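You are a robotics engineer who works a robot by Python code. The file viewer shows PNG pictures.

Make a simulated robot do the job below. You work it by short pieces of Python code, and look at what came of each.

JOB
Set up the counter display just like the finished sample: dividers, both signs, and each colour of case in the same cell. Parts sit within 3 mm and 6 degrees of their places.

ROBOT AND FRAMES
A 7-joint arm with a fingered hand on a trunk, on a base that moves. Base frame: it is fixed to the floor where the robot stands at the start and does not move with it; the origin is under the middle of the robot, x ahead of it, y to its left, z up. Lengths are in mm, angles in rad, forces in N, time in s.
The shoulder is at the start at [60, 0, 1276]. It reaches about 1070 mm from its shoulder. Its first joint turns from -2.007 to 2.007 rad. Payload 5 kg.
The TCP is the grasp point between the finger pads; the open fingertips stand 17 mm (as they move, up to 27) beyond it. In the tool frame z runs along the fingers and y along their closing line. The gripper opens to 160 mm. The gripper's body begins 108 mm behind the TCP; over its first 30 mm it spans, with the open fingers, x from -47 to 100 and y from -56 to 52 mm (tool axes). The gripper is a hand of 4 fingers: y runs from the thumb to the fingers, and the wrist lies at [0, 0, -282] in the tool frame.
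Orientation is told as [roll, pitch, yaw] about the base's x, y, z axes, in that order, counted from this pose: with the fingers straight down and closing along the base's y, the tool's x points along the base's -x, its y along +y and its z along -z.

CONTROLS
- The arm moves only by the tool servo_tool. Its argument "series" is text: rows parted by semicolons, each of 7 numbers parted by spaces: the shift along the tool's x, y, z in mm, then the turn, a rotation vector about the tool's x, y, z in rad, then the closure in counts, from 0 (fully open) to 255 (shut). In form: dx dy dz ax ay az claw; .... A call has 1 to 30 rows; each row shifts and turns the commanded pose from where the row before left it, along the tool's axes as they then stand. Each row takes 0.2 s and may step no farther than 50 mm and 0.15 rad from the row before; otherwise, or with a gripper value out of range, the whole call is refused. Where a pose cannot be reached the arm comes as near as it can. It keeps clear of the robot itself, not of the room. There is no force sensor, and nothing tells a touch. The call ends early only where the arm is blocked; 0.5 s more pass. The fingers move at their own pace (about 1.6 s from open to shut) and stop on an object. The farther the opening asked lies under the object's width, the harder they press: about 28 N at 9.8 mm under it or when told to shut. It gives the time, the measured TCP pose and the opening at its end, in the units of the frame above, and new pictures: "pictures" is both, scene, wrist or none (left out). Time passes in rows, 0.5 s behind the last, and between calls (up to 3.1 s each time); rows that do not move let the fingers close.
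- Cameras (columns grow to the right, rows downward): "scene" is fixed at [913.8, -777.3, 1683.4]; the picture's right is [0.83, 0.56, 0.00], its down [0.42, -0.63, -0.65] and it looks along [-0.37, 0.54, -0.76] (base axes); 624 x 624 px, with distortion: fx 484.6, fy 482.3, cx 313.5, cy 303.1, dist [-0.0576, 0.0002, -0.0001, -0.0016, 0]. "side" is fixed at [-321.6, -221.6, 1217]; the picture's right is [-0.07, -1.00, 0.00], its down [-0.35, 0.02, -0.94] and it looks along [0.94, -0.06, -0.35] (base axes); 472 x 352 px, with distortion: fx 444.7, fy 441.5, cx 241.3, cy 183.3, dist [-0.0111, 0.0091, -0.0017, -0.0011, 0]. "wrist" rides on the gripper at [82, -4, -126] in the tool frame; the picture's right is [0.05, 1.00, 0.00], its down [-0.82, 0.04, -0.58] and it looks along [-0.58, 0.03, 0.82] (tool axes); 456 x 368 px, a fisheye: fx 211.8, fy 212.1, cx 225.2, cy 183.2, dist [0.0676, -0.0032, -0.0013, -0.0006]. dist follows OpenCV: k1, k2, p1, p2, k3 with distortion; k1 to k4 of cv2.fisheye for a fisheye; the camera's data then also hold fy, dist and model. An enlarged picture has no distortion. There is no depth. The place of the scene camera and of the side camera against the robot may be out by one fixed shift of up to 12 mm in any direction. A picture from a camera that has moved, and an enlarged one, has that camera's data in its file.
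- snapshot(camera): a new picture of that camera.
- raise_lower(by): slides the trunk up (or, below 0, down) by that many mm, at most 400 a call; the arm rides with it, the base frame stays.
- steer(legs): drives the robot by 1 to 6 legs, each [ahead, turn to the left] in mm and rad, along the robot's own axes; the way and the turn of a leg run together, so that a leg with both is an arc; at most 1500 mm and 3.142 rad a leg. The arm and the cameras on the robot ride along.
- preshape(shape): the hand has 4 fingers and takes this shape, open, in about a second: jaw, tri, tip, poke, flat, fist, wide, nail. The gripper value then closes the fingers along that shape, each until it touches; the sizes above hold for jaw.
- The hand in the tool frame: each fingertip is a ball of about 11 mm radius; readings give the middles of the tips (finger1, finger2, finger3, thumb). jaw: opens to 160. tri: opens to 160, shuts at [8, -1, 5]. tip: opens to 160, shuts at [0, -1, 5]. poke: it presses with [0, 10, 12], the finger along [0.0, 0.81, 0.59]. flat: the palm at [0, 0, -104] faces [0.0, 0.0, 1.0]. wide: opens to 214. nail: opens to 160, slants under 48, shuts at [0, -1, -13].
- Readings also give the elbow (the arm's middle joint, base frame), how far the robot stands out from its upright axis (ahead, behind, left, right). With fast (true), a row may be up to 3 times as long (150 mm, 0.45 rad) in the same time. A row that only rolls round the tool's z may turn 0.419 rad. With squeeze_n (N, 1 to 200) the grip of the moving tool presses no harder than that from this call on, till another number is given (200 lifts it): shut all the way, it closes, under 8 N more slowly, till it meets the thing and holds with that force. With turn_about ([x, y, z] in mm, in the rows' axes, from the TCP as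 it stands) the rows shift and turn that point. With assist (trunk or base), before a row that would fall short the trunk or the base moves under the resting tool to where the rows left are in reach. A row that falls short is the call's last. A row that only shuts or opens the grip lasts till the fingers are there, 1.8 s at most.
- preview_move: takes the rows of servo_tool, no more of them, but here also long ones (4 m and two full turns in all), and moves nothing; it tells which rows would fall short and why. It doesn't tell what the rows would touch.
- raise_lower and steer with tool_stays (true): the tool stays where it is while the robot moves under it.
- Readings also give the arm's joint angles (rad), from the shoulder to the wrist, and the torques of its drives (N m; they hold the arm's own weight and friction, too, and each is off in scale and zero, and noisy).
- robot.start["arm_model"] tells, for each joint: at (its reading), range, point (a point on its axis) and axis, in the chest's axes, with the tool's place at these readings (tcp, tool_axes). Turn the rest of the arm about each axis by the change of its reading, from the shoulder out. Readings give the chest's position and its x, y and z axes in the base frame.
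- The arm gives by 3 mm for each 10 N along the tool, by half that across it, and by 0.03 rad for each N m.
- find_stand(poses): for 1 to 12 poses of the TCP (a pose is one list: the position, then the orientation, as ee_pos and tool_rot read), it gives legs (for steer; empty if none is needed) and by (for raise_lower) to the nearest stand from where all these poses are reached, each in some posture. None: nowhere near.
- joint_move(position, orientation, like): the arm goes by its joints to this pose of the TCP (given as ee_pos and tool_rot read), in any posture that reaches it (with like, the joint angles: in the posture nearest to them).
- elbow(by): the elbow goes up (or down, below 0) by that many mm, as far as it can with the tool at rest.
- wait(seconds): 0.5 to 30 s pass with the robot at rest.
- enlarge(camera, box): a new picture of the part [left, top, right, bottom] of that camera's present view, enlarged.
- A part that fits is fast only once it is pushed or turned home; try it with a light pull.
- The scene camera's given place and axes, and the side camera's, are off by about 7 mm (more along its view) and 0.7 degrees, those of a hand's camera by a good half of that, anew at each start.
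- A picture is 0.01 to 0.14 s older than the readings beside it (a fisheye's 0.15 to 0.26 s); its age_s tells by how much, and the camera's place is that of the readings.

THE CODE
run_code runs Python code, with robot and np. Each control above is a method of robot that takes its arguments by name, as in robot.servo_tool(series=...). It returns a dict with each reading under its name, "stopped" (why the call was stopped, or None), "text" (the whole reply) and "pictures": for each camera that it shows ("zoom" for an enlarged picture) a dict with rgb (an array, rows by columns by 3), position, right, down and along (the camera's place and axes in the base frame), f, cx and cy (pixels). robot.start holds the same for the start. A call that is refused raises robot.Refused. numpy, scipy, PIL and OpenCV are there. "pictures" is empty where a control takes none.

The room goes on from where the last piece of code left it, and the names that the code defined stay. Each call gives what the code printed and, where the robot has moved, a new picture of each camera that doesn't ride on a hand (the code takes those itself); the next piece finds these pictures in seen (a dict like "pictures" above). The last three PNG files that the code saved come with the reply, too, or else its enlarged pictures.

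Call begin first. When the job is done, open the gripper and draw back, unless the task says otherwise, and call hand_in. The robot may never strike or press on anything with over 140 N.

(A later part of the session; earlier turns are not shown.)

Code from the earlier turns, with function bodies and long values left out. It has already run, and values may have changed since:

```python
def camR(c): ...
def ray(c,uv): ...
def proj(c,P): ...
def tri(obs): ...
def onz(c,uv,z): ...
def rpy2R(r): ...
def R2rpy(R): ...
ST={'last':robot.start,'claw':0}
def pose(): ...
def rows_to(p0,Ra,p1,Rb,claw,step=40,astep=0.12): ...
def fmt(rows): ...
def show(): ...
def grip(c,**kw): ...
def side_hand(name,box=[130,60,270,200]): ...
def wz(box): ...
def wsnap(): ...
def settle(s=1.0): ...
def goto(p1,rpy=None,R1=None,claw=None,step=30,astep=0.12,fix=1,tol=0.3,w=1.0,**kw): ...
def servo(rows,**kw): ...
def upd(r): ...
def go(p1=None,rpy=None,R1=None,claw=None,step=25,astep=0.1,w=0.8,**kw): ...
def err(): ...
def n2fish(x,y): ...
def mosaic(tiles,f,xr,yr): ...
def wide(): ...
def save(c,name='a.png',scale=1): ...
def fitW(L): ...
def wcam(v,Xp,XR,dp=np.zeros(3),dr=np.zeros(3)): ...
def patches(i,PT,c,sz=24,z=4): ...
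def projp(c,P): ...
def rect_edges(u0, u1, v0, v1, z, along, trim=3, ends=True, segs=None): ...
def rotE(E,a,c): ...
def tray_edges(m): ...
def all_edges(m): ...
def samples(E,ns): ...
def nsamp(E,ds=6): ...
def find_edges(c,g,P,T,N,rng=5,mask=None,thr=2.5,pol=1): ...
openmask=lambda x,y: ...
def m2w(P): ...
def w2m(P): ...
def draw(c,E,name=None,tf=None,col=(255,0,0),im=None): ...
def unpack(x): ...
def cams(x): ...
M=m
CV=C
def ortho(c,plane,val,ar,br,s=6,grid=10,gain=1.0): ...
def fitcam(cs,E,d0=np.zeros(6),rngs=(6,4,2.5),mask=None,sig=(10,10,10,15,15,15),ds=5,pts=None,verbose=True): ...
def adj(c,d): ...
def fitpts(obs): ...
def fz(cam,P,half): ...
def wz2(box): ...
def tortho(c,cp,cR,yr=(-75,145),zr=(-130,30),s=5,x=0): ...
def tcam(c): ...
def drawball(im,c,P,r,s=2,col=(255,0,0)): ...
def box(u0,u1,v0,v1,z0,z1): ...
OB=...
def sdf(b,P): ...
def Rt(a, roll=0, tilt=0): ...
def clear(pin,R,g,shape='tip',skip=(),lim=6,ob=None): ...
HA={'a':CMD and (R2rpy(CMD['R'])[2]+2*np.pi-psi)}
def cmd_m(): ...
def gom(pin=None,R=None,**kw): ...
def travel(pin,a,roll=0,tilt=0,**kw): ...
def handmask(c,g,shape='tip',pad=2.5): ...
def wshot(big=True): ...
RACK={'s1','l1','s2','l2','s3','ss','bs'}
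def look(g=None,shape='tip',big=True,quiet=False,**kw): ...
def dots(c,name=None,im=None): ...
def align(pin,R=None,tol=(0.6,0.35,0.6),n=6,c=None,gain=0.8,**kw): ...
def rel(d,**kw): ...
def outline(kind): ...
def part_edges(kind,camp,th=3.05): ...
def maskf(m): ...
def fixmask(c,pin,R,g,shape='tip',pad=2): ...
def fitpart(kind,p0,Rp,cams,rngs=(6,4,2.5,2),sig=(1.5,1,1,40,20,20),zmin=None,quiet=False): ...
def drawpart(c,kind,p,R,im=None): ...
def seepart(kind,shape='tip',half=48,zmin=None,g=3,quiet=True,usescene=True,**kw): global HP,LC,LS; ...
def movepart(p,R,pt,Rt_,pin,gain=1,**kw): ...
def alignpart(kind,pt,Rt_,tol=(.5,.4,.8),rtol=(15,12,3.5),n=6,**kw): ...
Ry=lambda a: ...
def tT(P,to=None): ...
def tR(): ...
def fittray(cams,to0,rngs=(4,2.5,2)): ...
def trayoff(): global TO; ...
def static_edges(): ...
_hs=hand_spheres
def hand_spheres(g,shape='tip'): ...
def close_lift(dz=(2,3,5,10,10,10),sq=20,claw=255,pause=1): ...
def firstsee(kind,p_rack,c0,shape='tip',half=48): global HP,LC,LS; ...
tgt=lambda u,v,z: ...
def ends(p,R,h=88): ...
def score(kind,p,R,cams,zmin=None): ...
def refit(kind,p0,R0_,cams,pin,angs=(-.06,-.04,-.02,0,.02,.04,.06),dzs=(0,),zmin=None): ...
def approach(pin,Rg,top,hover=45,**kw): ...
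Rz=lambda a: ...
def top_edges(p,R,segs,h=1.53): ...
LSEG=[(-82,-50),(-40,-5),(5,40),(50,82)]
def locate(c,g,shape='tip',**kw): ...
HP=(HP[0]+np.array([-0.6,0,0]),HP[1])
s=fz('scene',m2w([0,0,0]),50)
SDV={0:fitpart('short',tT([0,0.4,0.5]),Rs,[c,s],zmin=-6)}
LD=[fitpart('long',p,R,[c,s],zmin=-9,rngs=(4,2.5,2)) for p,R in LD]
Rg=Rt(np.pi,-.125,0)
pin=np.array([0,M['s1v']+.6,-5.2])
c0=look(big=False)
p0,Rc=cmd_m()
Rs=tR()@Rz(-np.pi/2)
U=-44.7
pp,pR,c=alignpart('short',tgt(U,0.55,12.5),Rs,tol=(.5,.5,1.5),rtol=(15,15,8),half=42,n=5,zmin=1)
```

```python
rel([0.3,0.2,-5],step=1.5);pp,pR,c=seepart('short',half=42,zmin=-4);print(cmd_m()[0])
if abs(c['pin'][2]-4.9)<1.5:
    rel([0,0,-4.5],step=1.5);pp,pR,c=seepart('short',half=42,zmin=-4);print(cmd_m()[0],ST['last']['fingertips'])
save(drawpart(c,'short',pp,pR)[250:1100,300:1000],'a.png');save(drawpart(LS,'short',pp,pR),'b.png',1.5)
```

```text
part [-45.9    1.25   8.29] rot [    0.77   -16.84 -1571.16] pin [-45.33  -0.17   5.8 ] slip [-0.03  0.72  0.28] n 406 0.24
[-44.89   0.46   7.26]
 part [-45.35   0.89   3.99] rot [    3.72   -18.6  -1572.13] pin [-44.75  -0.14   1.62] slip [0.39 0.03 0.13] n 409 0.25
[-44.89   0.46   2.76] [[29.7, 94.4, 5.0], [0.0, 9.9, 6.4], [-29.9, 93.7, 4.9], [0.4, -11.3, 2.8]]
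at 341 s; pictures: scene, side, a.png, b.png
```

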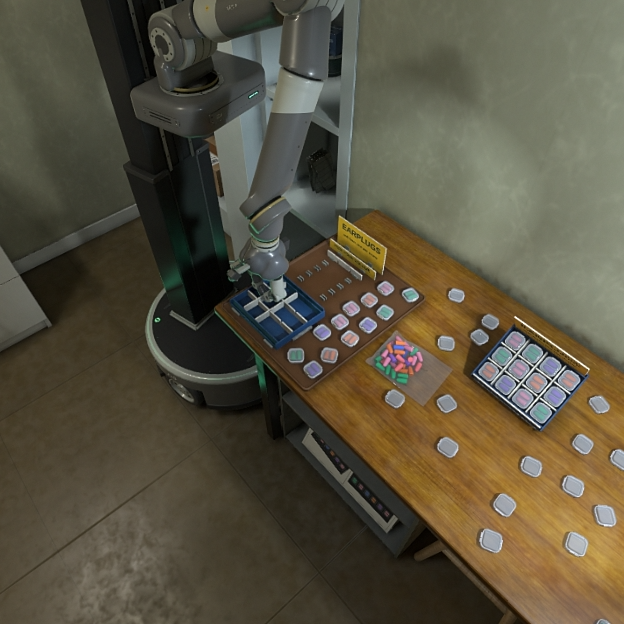

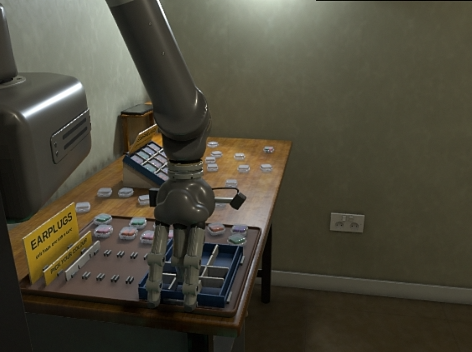

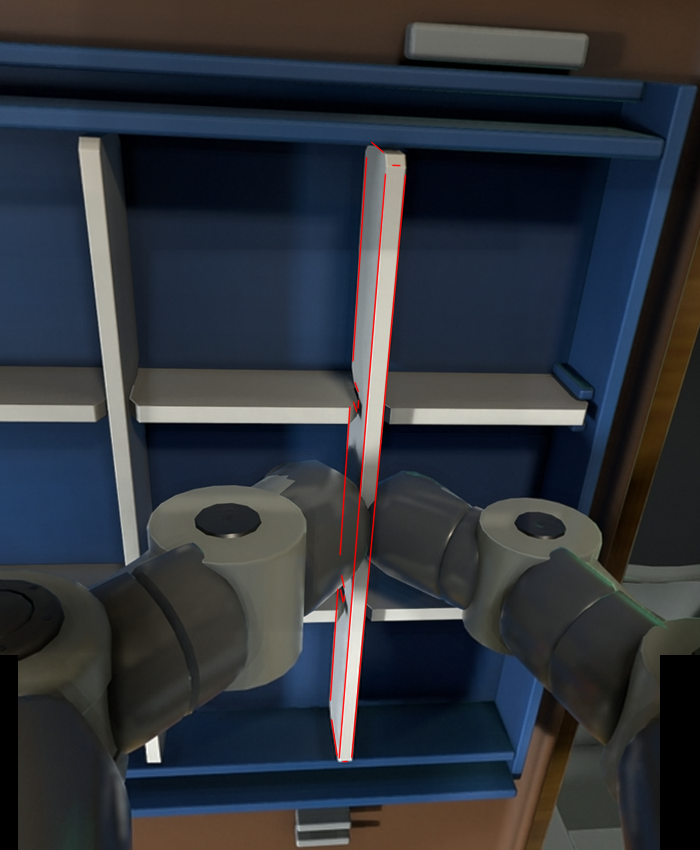

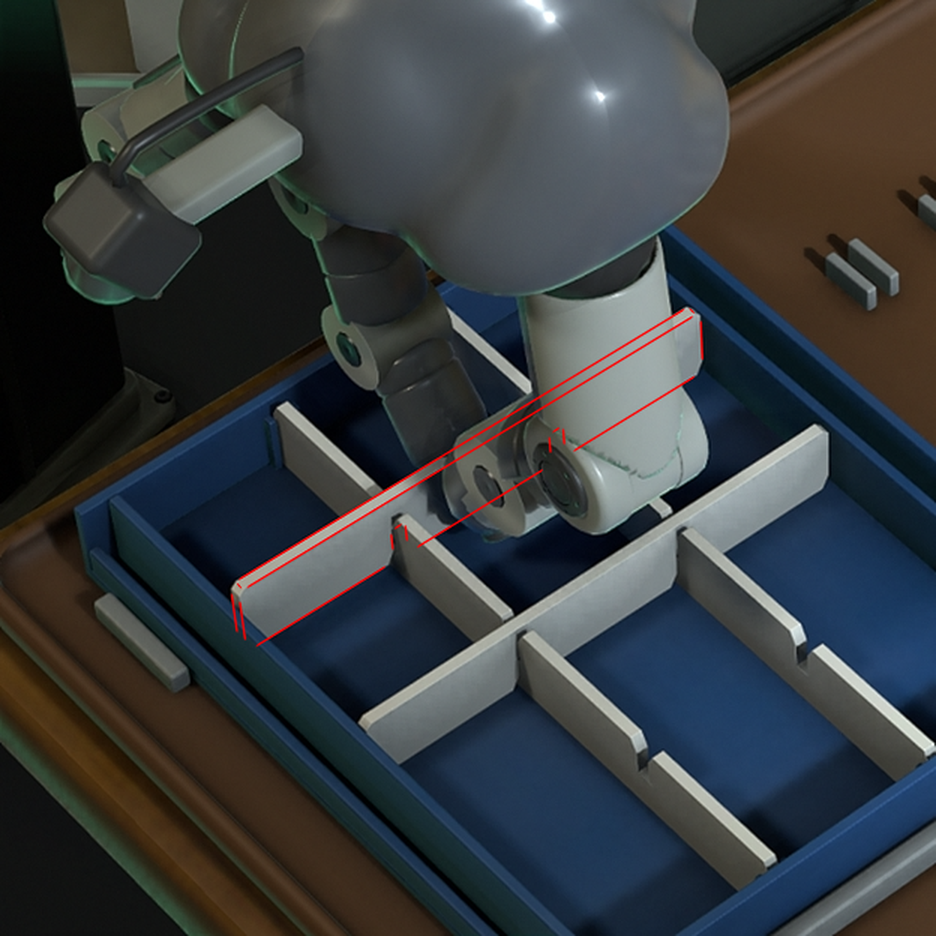

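```python
rel([0,0,-2],step=1.5,w=0)
grip(241);settle(1.0)
rel([0,0,15],step=4,w=0);gom([-20,20,65],Rt(np.pi/2),step=12)
t=trayoff();c=look();s=fz('scene',m2w([0,0,0]),50);s['mask']=fixmask(s,c['pin'],c['R'],8)
SDV={u:fitpart('short',tT([u+.3,0.6,0.5]),Rs,[c,s],zmin=-21) for u in(0,-45)}
LD=[fitpart('long',p,R,[c,s],zmin=-9,rngs=(4,2.5,2)) for p,R in LD]
save(drawpart(c,'short',*SDV[0],im=drawpart(c,'short',*SDV[-45])),'a.png');save(s,'b.png',1.5)
```

```text
tray offset [-0.48  0.35  1.43]
pin [-20.35  17.99  62.64] dev [-0.8  -1.89 -2.36  5.85  5.29 -2.29] n 561 med 0.23 sd [0.06 0.02 0.03] read [ 0.32 -1.25 -0.55]
part [-0.71  0.6   0.47] rot [   37.27     0.96 -1572.88] d [-0.53 -0.35 -0.03 37.27  0.9  -3.07] [119, 151] [0.14, 0.3]
part [-45.33   1.05   0.56] rot [   -3.97    -0.35 -1571.03] d [-0.15  0.17  0.06 -3.97 -0.34 -1.21] [117, 122] [0.1, 0.13]
part [ -0.29 -21.62   0.23] rot [41.48  0.44 -0.25] d [-0.05  0.01  0.15 20.93 -1.96 -0.37] [121, 119] [0.09, 0.04]
part [-0.33 23.58  0.08] rot [32.9  -2.65 -2.12] d [-0.1   0.16 -0.24  8.37 -2.48  1.83] [122, 121] [0.08, 0.11]
at 347 s; pictures: scene, side, a.png, b.png
```

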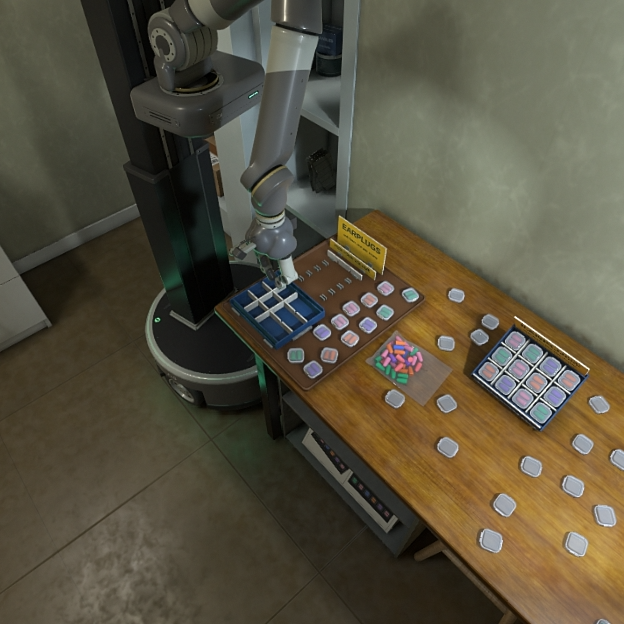

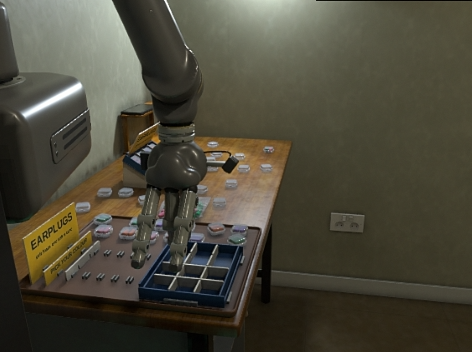

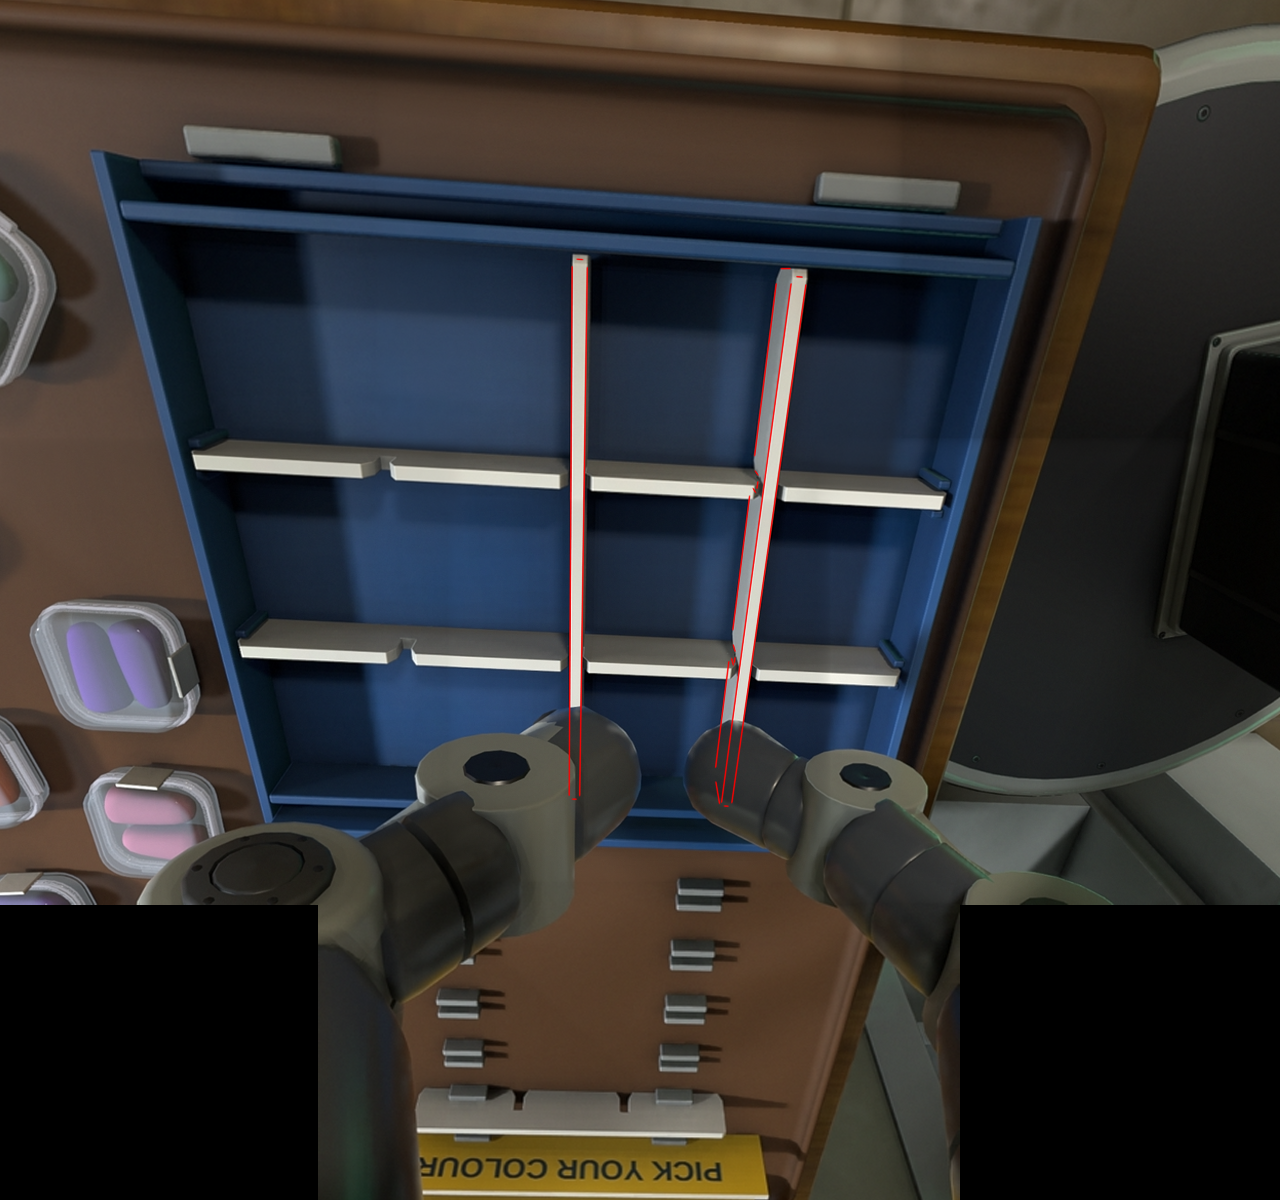

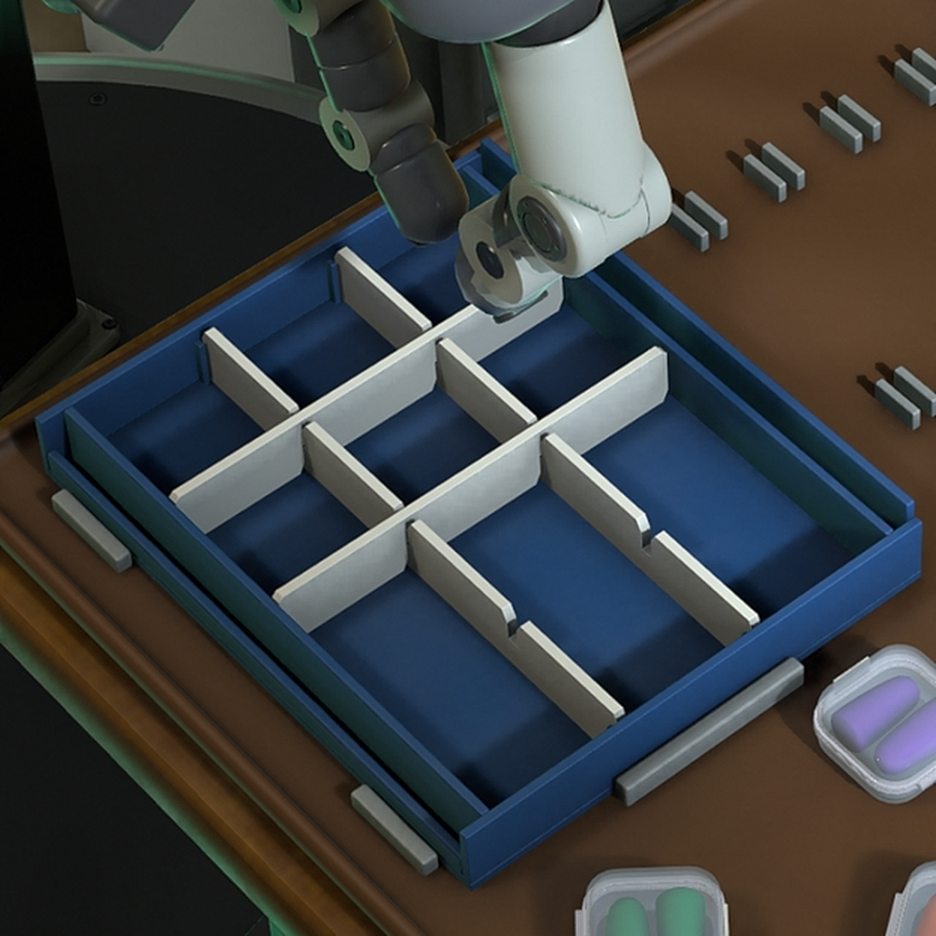

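```python
XE=[e for p,R in LD for e in top_edges(p,R,LSEG)]+[e for p,R in SDV.values() for e in top_edges(p,R,[(-60,60)])]
OB['S-45']=box(-46.5,-43.5,-65,66,-20,.5)
_hs0=_hs
def _hs(g,shape='tip'):
    if g<=50: return _hs0(g,shape)
    s=(g-43)/117;L=lambda a,b:np.array(a,float)+s*(np.array(b,float)-np.array(a,float))
    th=[(L((-33.8,3.8),(-92.3,4)),12),(L((-44.3,-19),(-92,-23)),13),(L((-66,-56),(-77,-64)),15),(np.array([-40,-107.]),14)]
    fi=[(L((31.7,5.6),(90.3,6)),10.5),(L((50.3,-13.5),(93,-21)),11),(L((62,-54),(75,-60)),12),(np.array([38,-108.]),12)]
    sp=[(np.array([122,-12.]),11.5),(np.array([106,-35.]),12),(np.array([78,-67.]),12.5),(np.array([38,-108.]),12.5)]
    S=[];nm=[]
    for ch,x,name in[(th,0,'thumb'),(fi,0,'finger'),(sp if shape=='tip' else fi,30,'spare+30'),(sp if shape=='tip' else fi,-30,'spare-30')]:
        for (a,ra),(b,rb) in zip(ch[:-1],ch[1:]):
            for t in np.linspace(0,1,int(np.linalg.norm(a-b)/3)+1): S.append([x,*(a+t*(b-a)),ra+t*(rb-ra)]);nm.append(name)
    S0,n0=_hs0(10,shape);k=(n0=='palm')|(n0=='cam')
    return np.vstack([S,S0[k]]),np.r_[nm,n0[k]]
Rg=Rt(np.pi/2,-.012,0);pin=np.array([-0.2,M['s3v'],-8])
print(clear(pin,Rg,139,skip=['s3'],lim=10));print(clear(pin,Rg,128,'tip2',skip=['s3'],lim=10))
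grip(33);print(ST['last']['opening'],ST['last']['fingertips'])
gom([0,200,45],Rg,step=15,w=0);gom([pin[0],pin[1],22],Rg,step=8)
c=look();im=dots(c);im[c['mask']>0]=(im[c['mask']>0]*0.7+[0,50,0]).astype(np.uint8);save(im,'a.png')
```

```text
{'mat': (2.3, 'thumb')}
{'mat': (2.3, 'thumb'), 'rimL': (1.4, 'crept'), 'ss': (-9.2, 'crept')}
138.4 [[29.6, 124.5, -15.5], [-0.2, 80.0, 6.1], [-30.2, 124.7, -15.0], [0.0, -83.8, 4.0]]
pin [ -0.13 230.16  21.87] dev [-0.15 -0.91 -0.12  2.42  2.3  -2.7 ] n 238 med 0.16 sd [0.58 0.15 0.05] read [-0.31 -1.08  0.59]
at 354 s; pictures: scene, side, a.png
```

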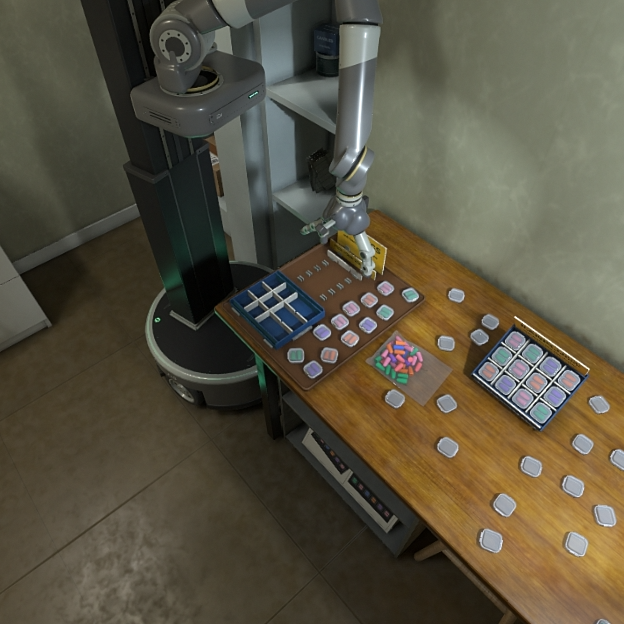

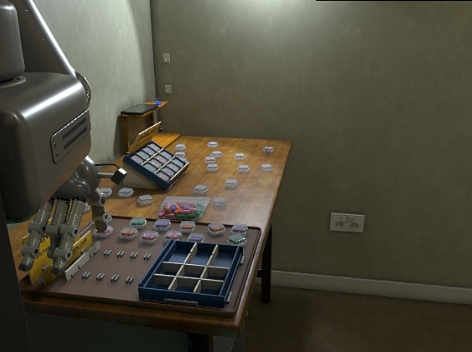

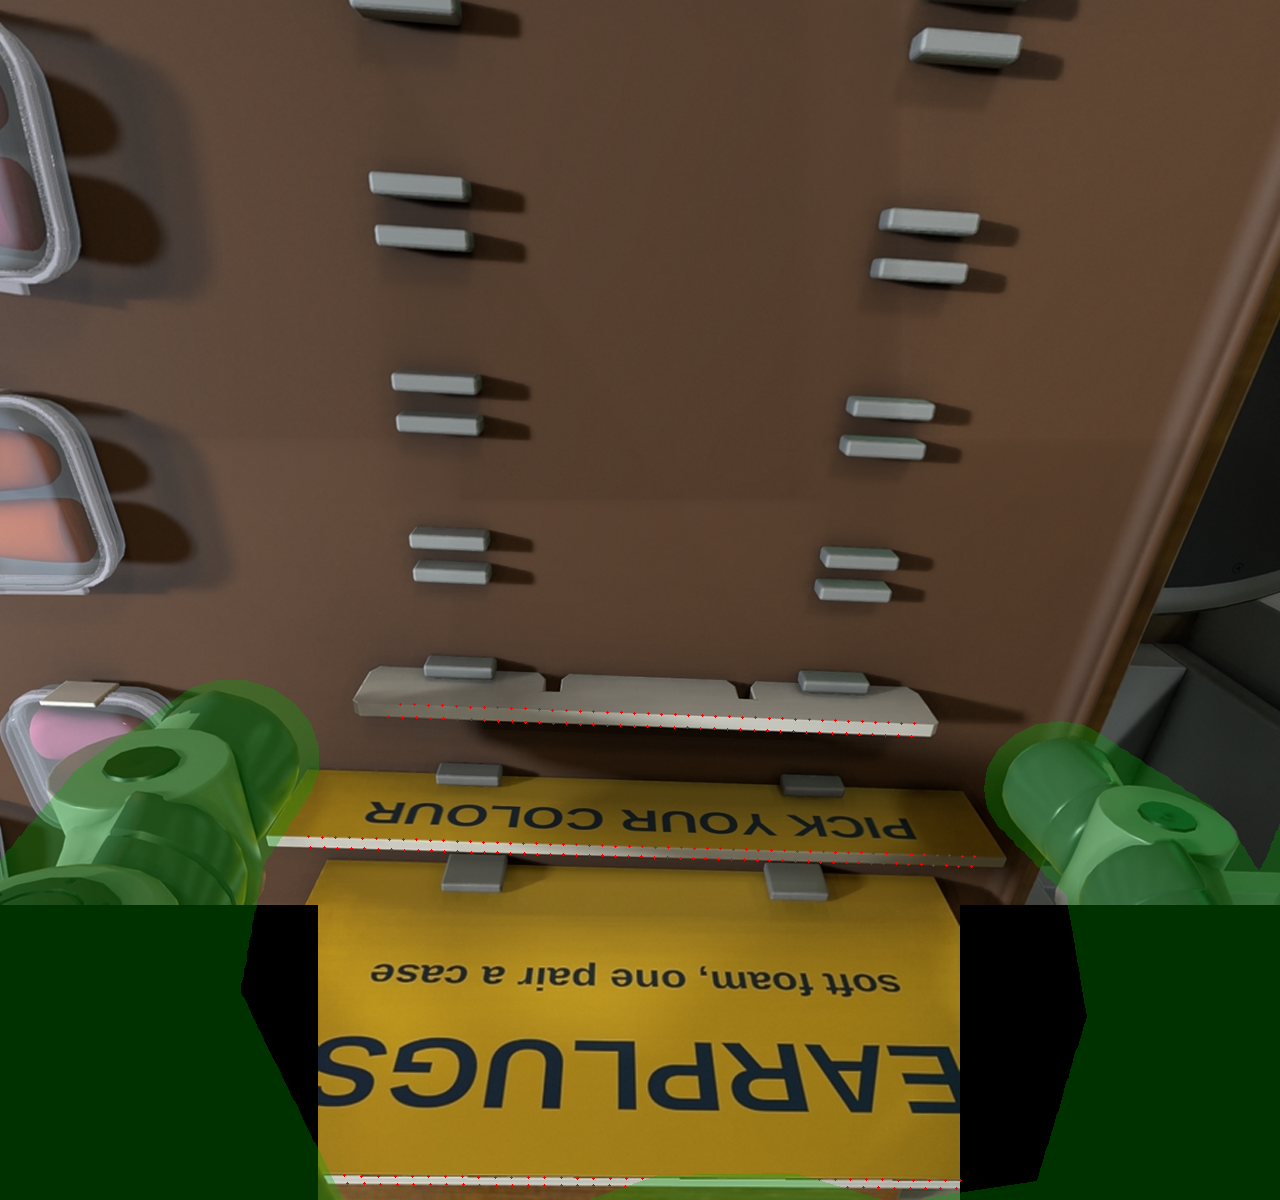

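```python
save(np.vstack([np.hstack([ortho(c,'z',-16.5,(u-14,u+14),(v-8,v+8),s=20,grid=2) for u in(-45,45)]) for v in(144,173,202)]),'a.png')
save(np.hstack([ortho(CV[8],'z',-16.5,(u-14,u+14),(194,210),s=20,grid=2) for u in(-45,45)]),'b.png')
```

```text
at 354 s; pictures: a.png, b.png
```

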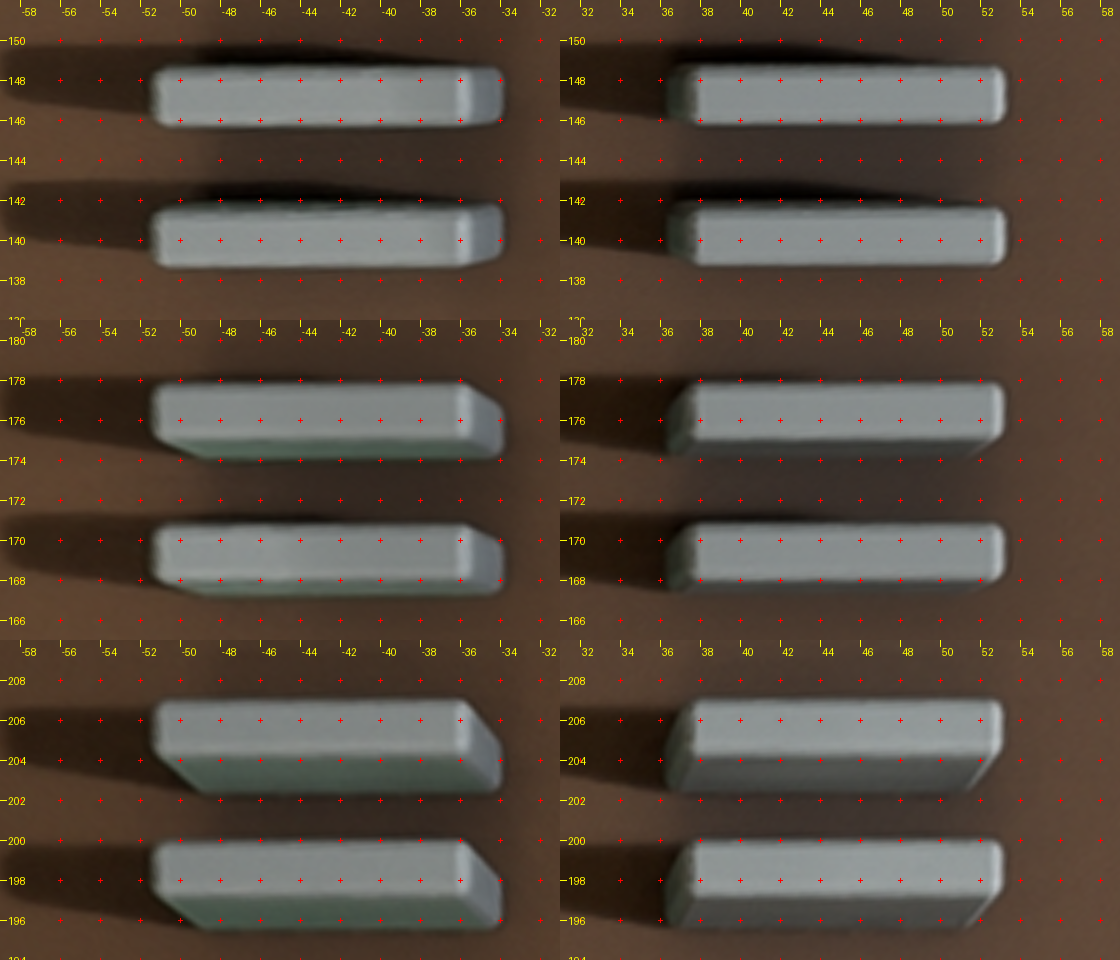

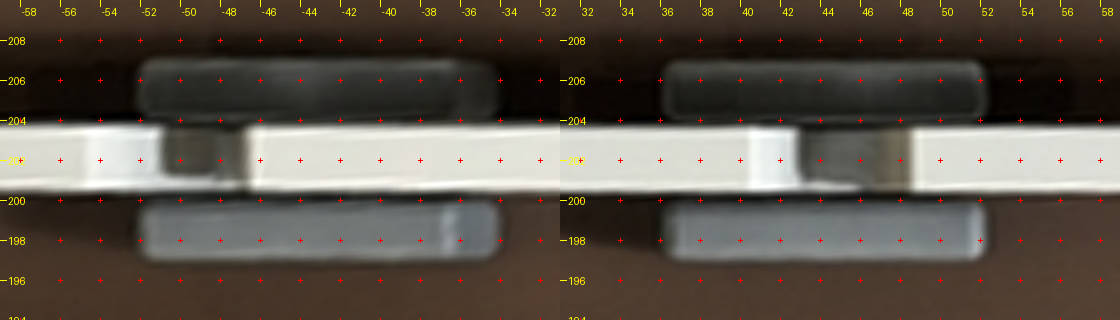

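```python
_se=static_edges
HOLD={'s1','l1','s2','l2'}
def static_edges():
    E=_se()
    for k in HOLD:
        v=M[k+'v']
        for u in(-44.3,44.1):
            for dv in(-3.5,3.5):
                E+=rect_edges(u-8,u+8,v+dv-1.5,v+dv+1.5,-16.5,'u',trim=1.5,ends=False)
                sg=np.sign(u);E+=[((u+sg*8,v+dv-.6,-16.7),(u+sg*8,v+dv+.6,-16.7),(-sg,0,0))]*3
    return E
c=align([-0.2,M['s3v'],20],Rg,tol=(.8,.5,2),n=4)
rel([0,0,-14],step=4);c=align([-0.2,M['s3v'],6],Rg,tol=(.8,.45,1.5),n=4)
rel([0,0,-14],step=3);c=align([-0.2,M['s3v'],-8],Rg,tol=(.8,.4,.8),n=5)
c=look();dots(c,'a.png');save(fz('scene',m2w([0,231,0]),50),'b.png',1.5)
```

```text
aligned 3 pin [ -0.94 230.93  20.25] err [ 0.74  0.14 -0.25] rot [ 3.63 -0.8  -2.35] n 321 med 0.15
aligned 1 pin [ -0.32 231.03   6.09] err [ 0.12  0.03 -0.09] rot [ 3.22 -1.22 -2.64] n 312 med 0.14
aligned 1 pin [ -0.06 230.79  -7.65] err [-0.14  0.28 -0.35] rot [-1.14  2.35  3.72] n 296 med 0.14
pin [ -0.04 230.75  -7.64] dev [-0.69 -1.07  0.6   4.23  3.47 -3.09] n 280 med 0.23 sd [0.02 0.02 0.02] read [-0.9  -0.53 -1.13]
at 364 s; pictures: scene, side, a.png, b.png
```

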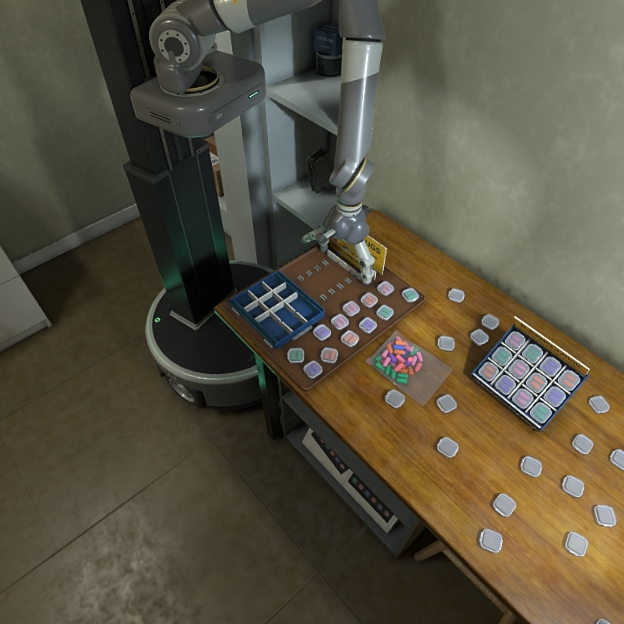

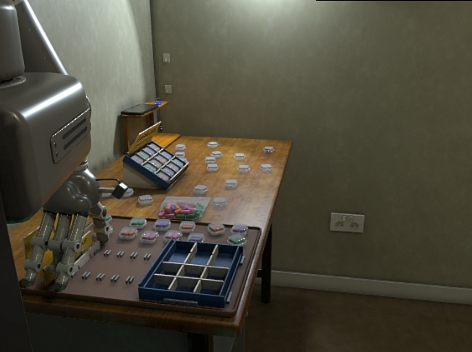

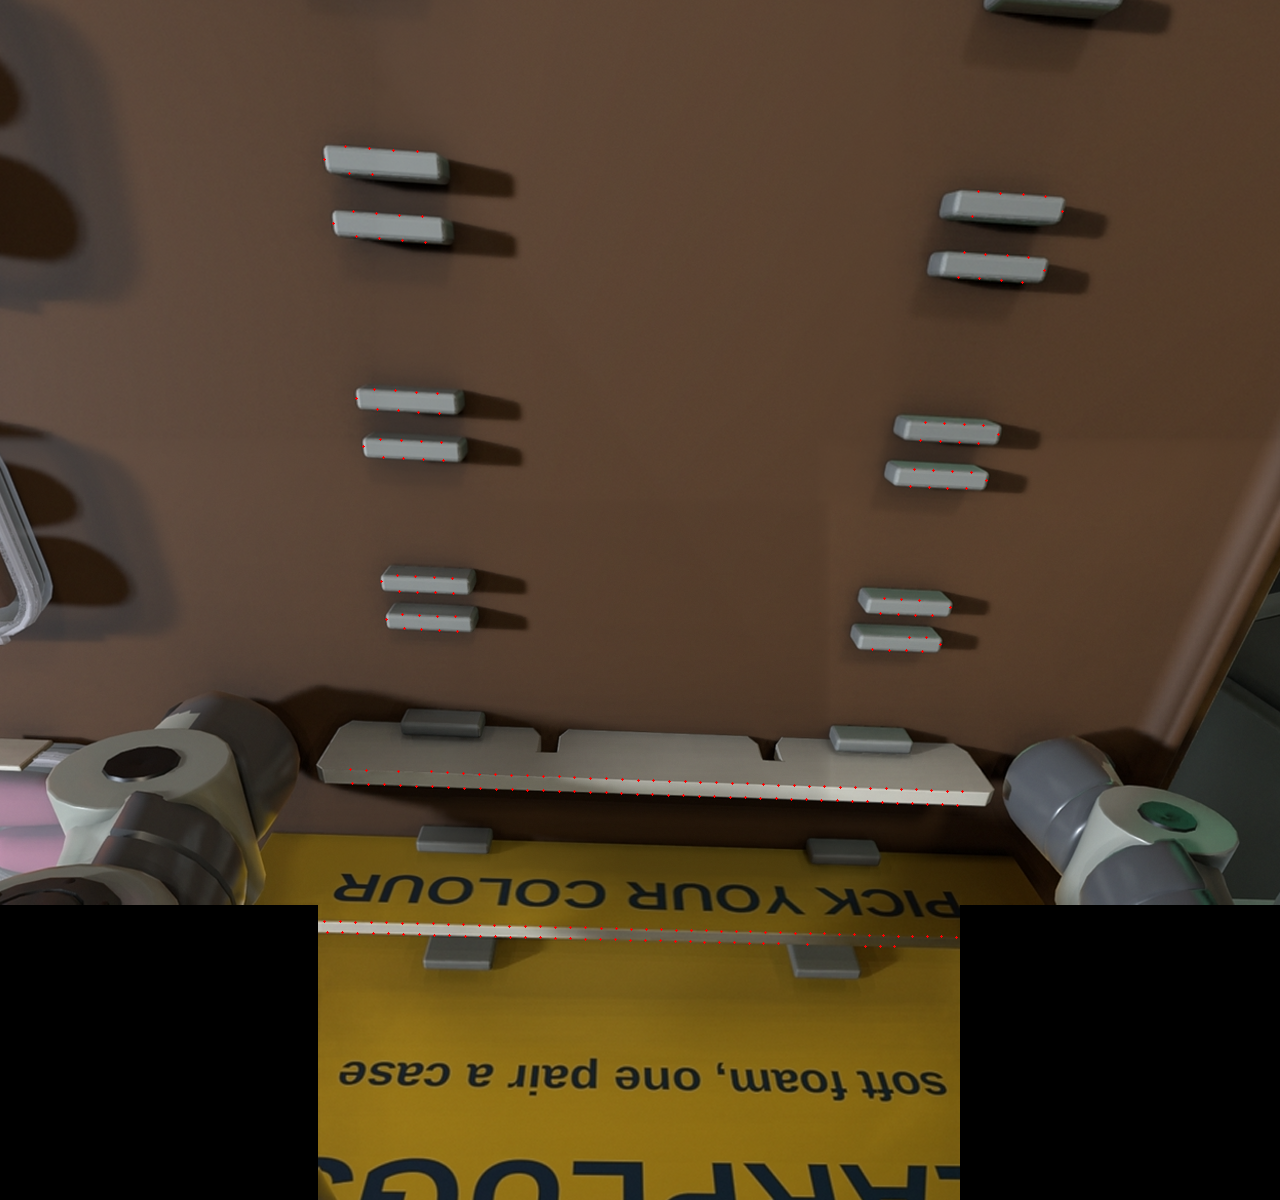

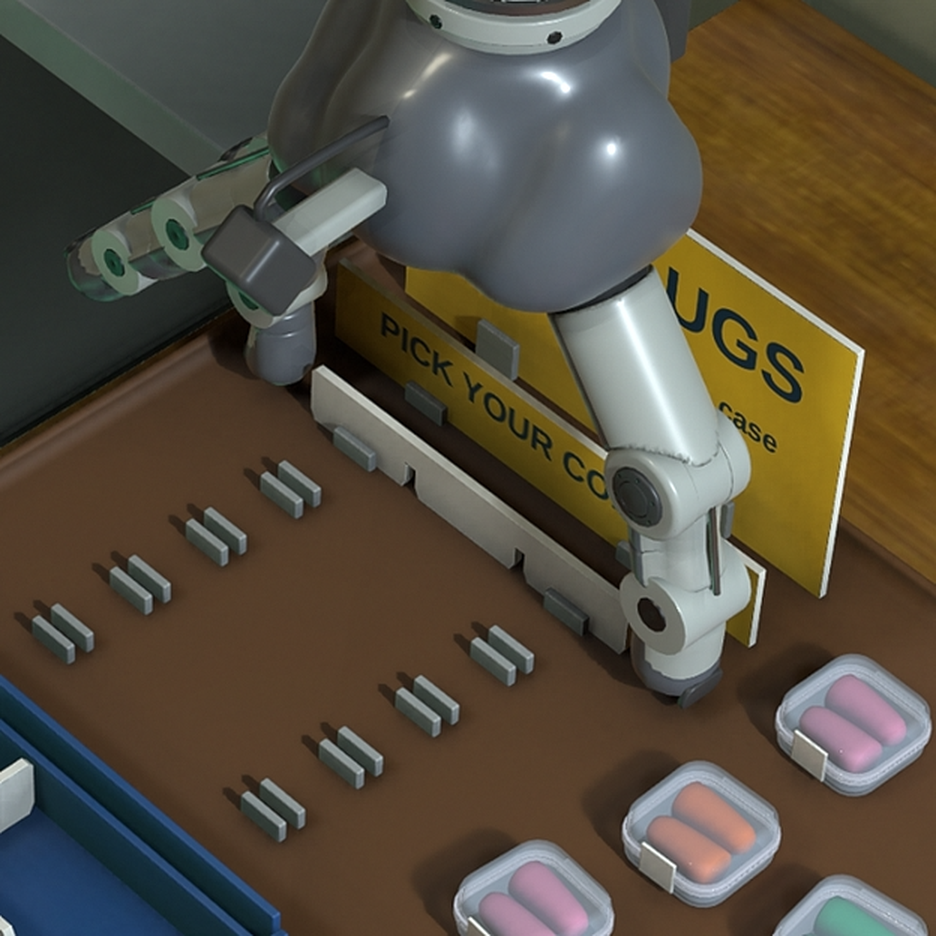

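```python
c0=c;close_lift(dz=(2,3,5,8,8,8),sq=12,claw=56,pause=2);RACK.discard('s3');HOLD.add('s3')
rel([0,-30,0],step=10);print(ST['last']['opening'],ST['last']['fingertips'])
def firstsee(kind,p_rack,c0,shape='tip',half=48,g=3):
    global HP,LC,LS
    HP=(c0['R'].T@(np.array(p_rack)-c0['pin']),c0['R'].T)
    c=look(g=g,shape=shape,quiet=True);p0=c['pin']+c['R']@HP[0];R0_=c['R']@HP[1]
    s=fz('scene',m2w(p0+R0_@[0,0,-10 if kind!='bs' else -45]),half);s['mask']=fixmask(s,c['pin'],c['R'],g,shape)
    p,R=fitpart(kind,p0,R0_,[c,s],rngs=(8,6,4,2.5,2));HP=(c['R'].T@(p-c['pin']),c['R'].T@R);LC,LS=c,s
    save(drawpart(c,kind,p,R),'a.png');save(drawpart(s,kind,p,R),'b.png',1.5);return p,R,c
pp,pR,c=firstsee('short',[-0.2,M['s3v'],-2.5],c0,half=42,g=130)
```

```text
closed 123.7 [[29.3, 122.8, -14.1], [0.3, 72.4, 6.4], [-30.6, 117.0, -8.3], [-0.4, -76.5, 4.0]]
123.7 [[29.6, 120.8, -10.5], [0.3, 72.4, 6.4], [-30.6, 117.0, -8.3], [-0.4, -76.5, 4.0]]
part [ -1.29 201.1   29.78] rot [ 2.68 11.06  1.08] d [-0.77  0.59 -0.39  4.32 11.2   1.42] [137, 122] [0.23, 0.11]
at 370 s; pictures: scene, side, a.png, b.png
```

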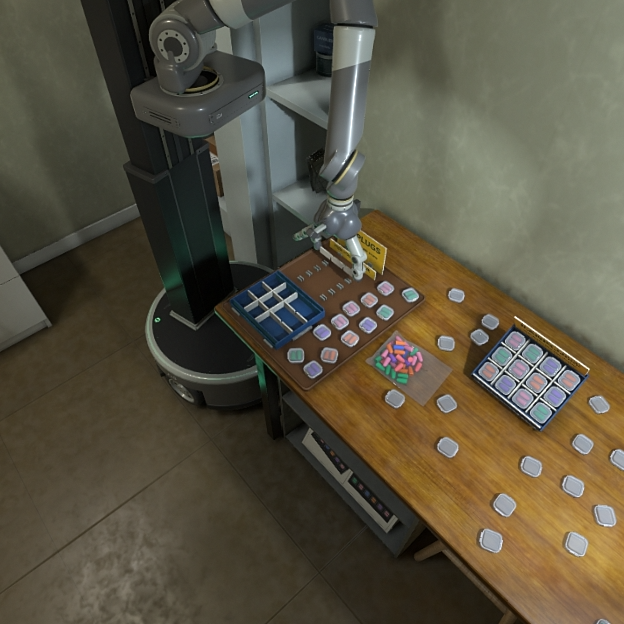

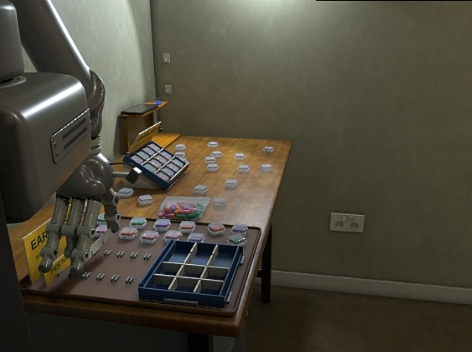

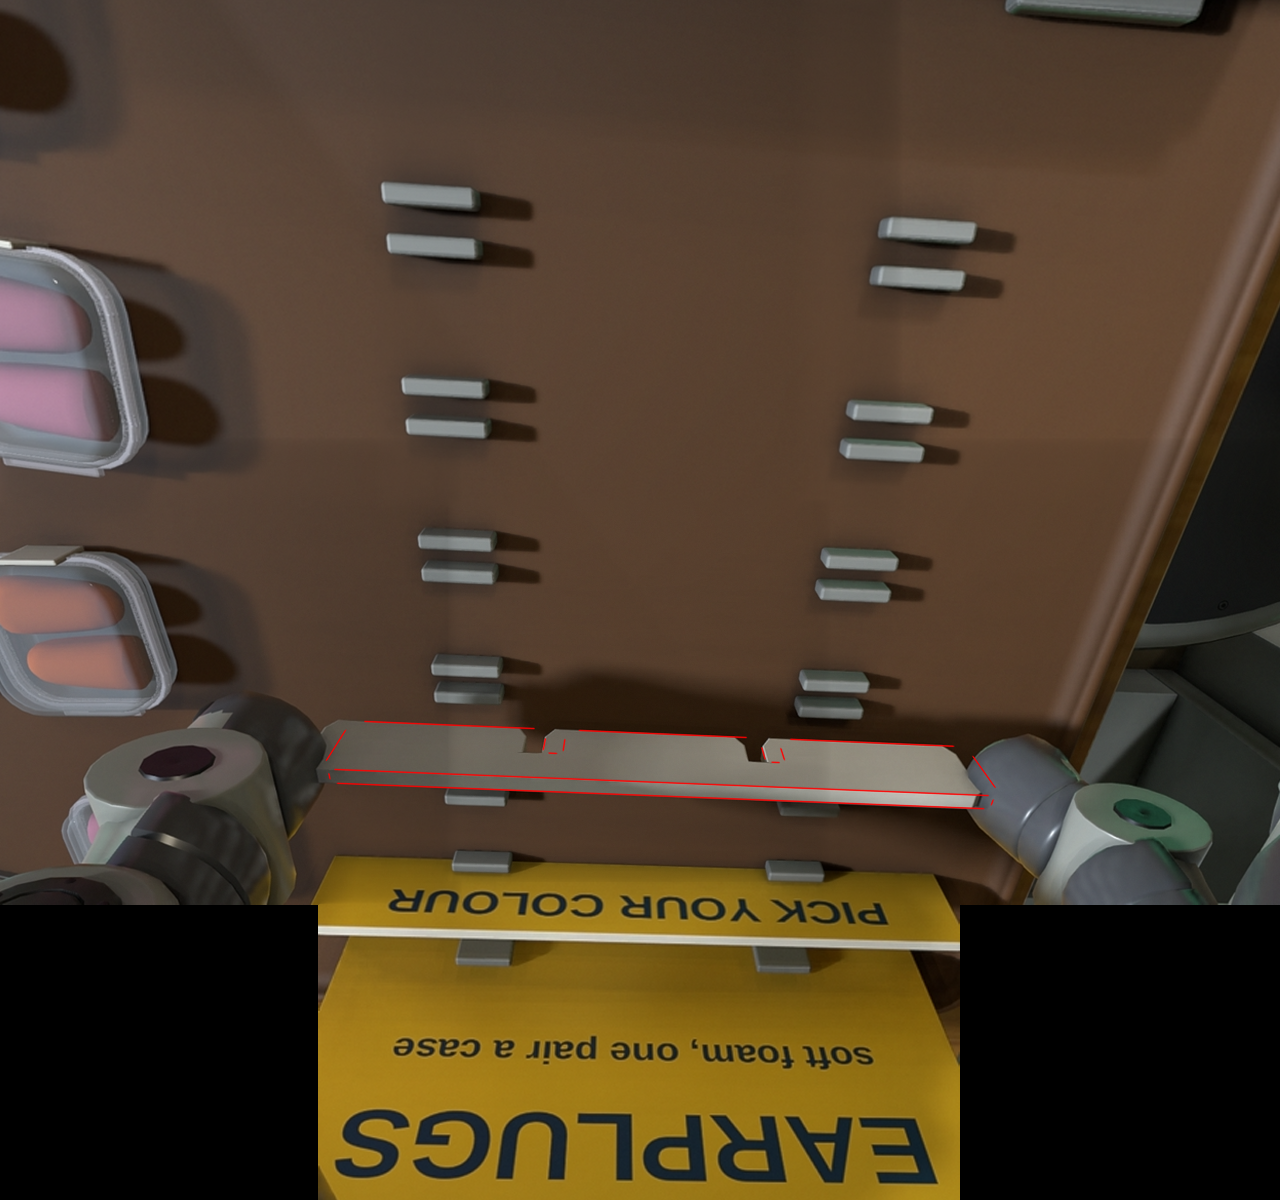

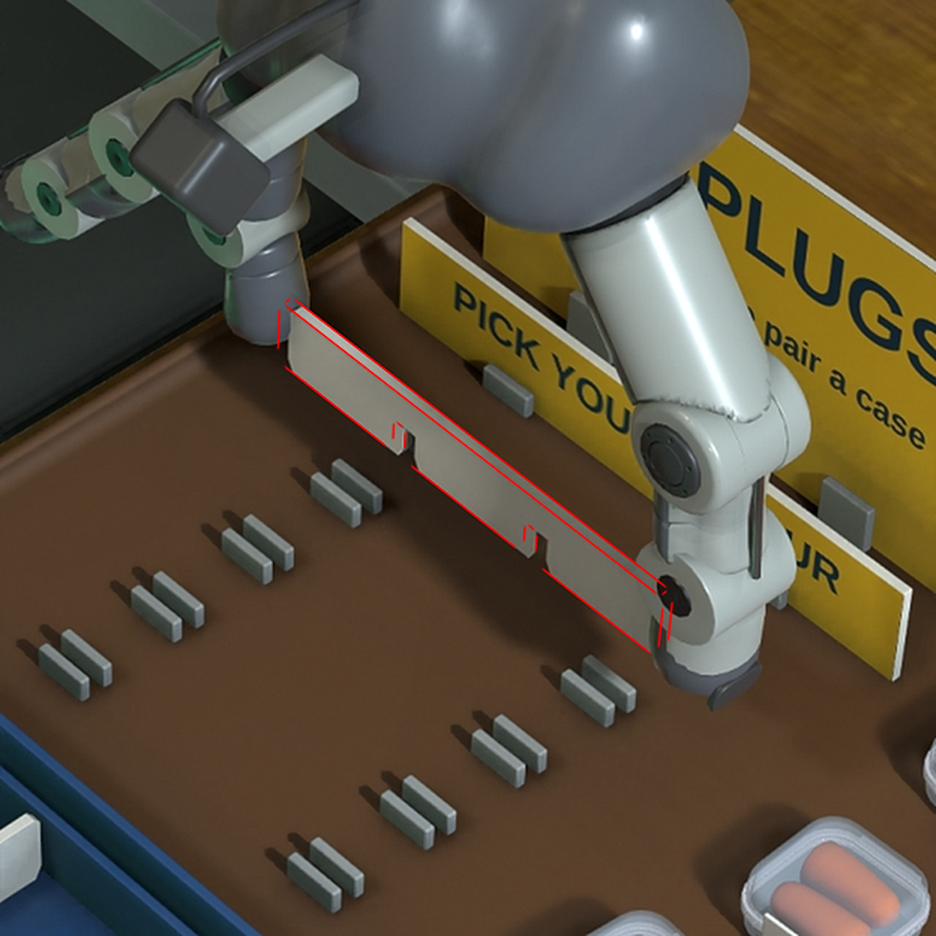

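```python
pp,pR=fitpart('short',pp+[4,0,0],pR,[LC,LS],rngs=(5,3,2));HP=(c['R'].T@(pp-c['pin']),c['R'].T@pR)
v=M['s2v']
movepart(pp,pR,[0,v,29],np.eye(3),c['pin'],step=10,w=0)
p0,Rc=cmd_m();rel([0,0,-22.5],step=5)
pp,pR,c=alignpart('short',[0,v,6.0],np.eye(3),tol=(1.5,.3,1),rtol=(20,15,5),half=42,g=130,n=8)
print([(pp+pR@[u,0,-20]) for u in(-45,45)])
save(drawpart(c,'short',pp,pR),'a.png');save(drawpart(LS,'short',pp,pR),'b.png',1.5)
```

```text
part [  2.35 201.16  29.66] rot [ 2.24 14.3   3.07] d [-0.36  0.06 -0.13 -0.46  3.24  1.98] [147, 132] [0.24, 0.1]
 part [  0.73 172.96   7.8 ] rot [11.27 -1.    1.34] pin [ -2.38 172.87   1.73] slip [ 0.87 -0.46 -1.43] n 470 0.44
 part [  0.7 173.    5.8] rot [-2.66 -1.35 -7.11] pin [ -2.37 172.77  -0.1 ] slip [-0.09  0.05  0.18] n 472 0.39
 part [ -0.64 173.05   6.81] rot [-2.71 -0.98  1.94] pin [ -3.74 172.81   0.86] slip [ 0.02 -0.03 -0.05] n 468 0.39
[array([-45.62, 172.91, -13.24]), array([ 44.38, 173.08, -13.15])]
at 376 s; pictures: scene, side, a.png, b.png
```

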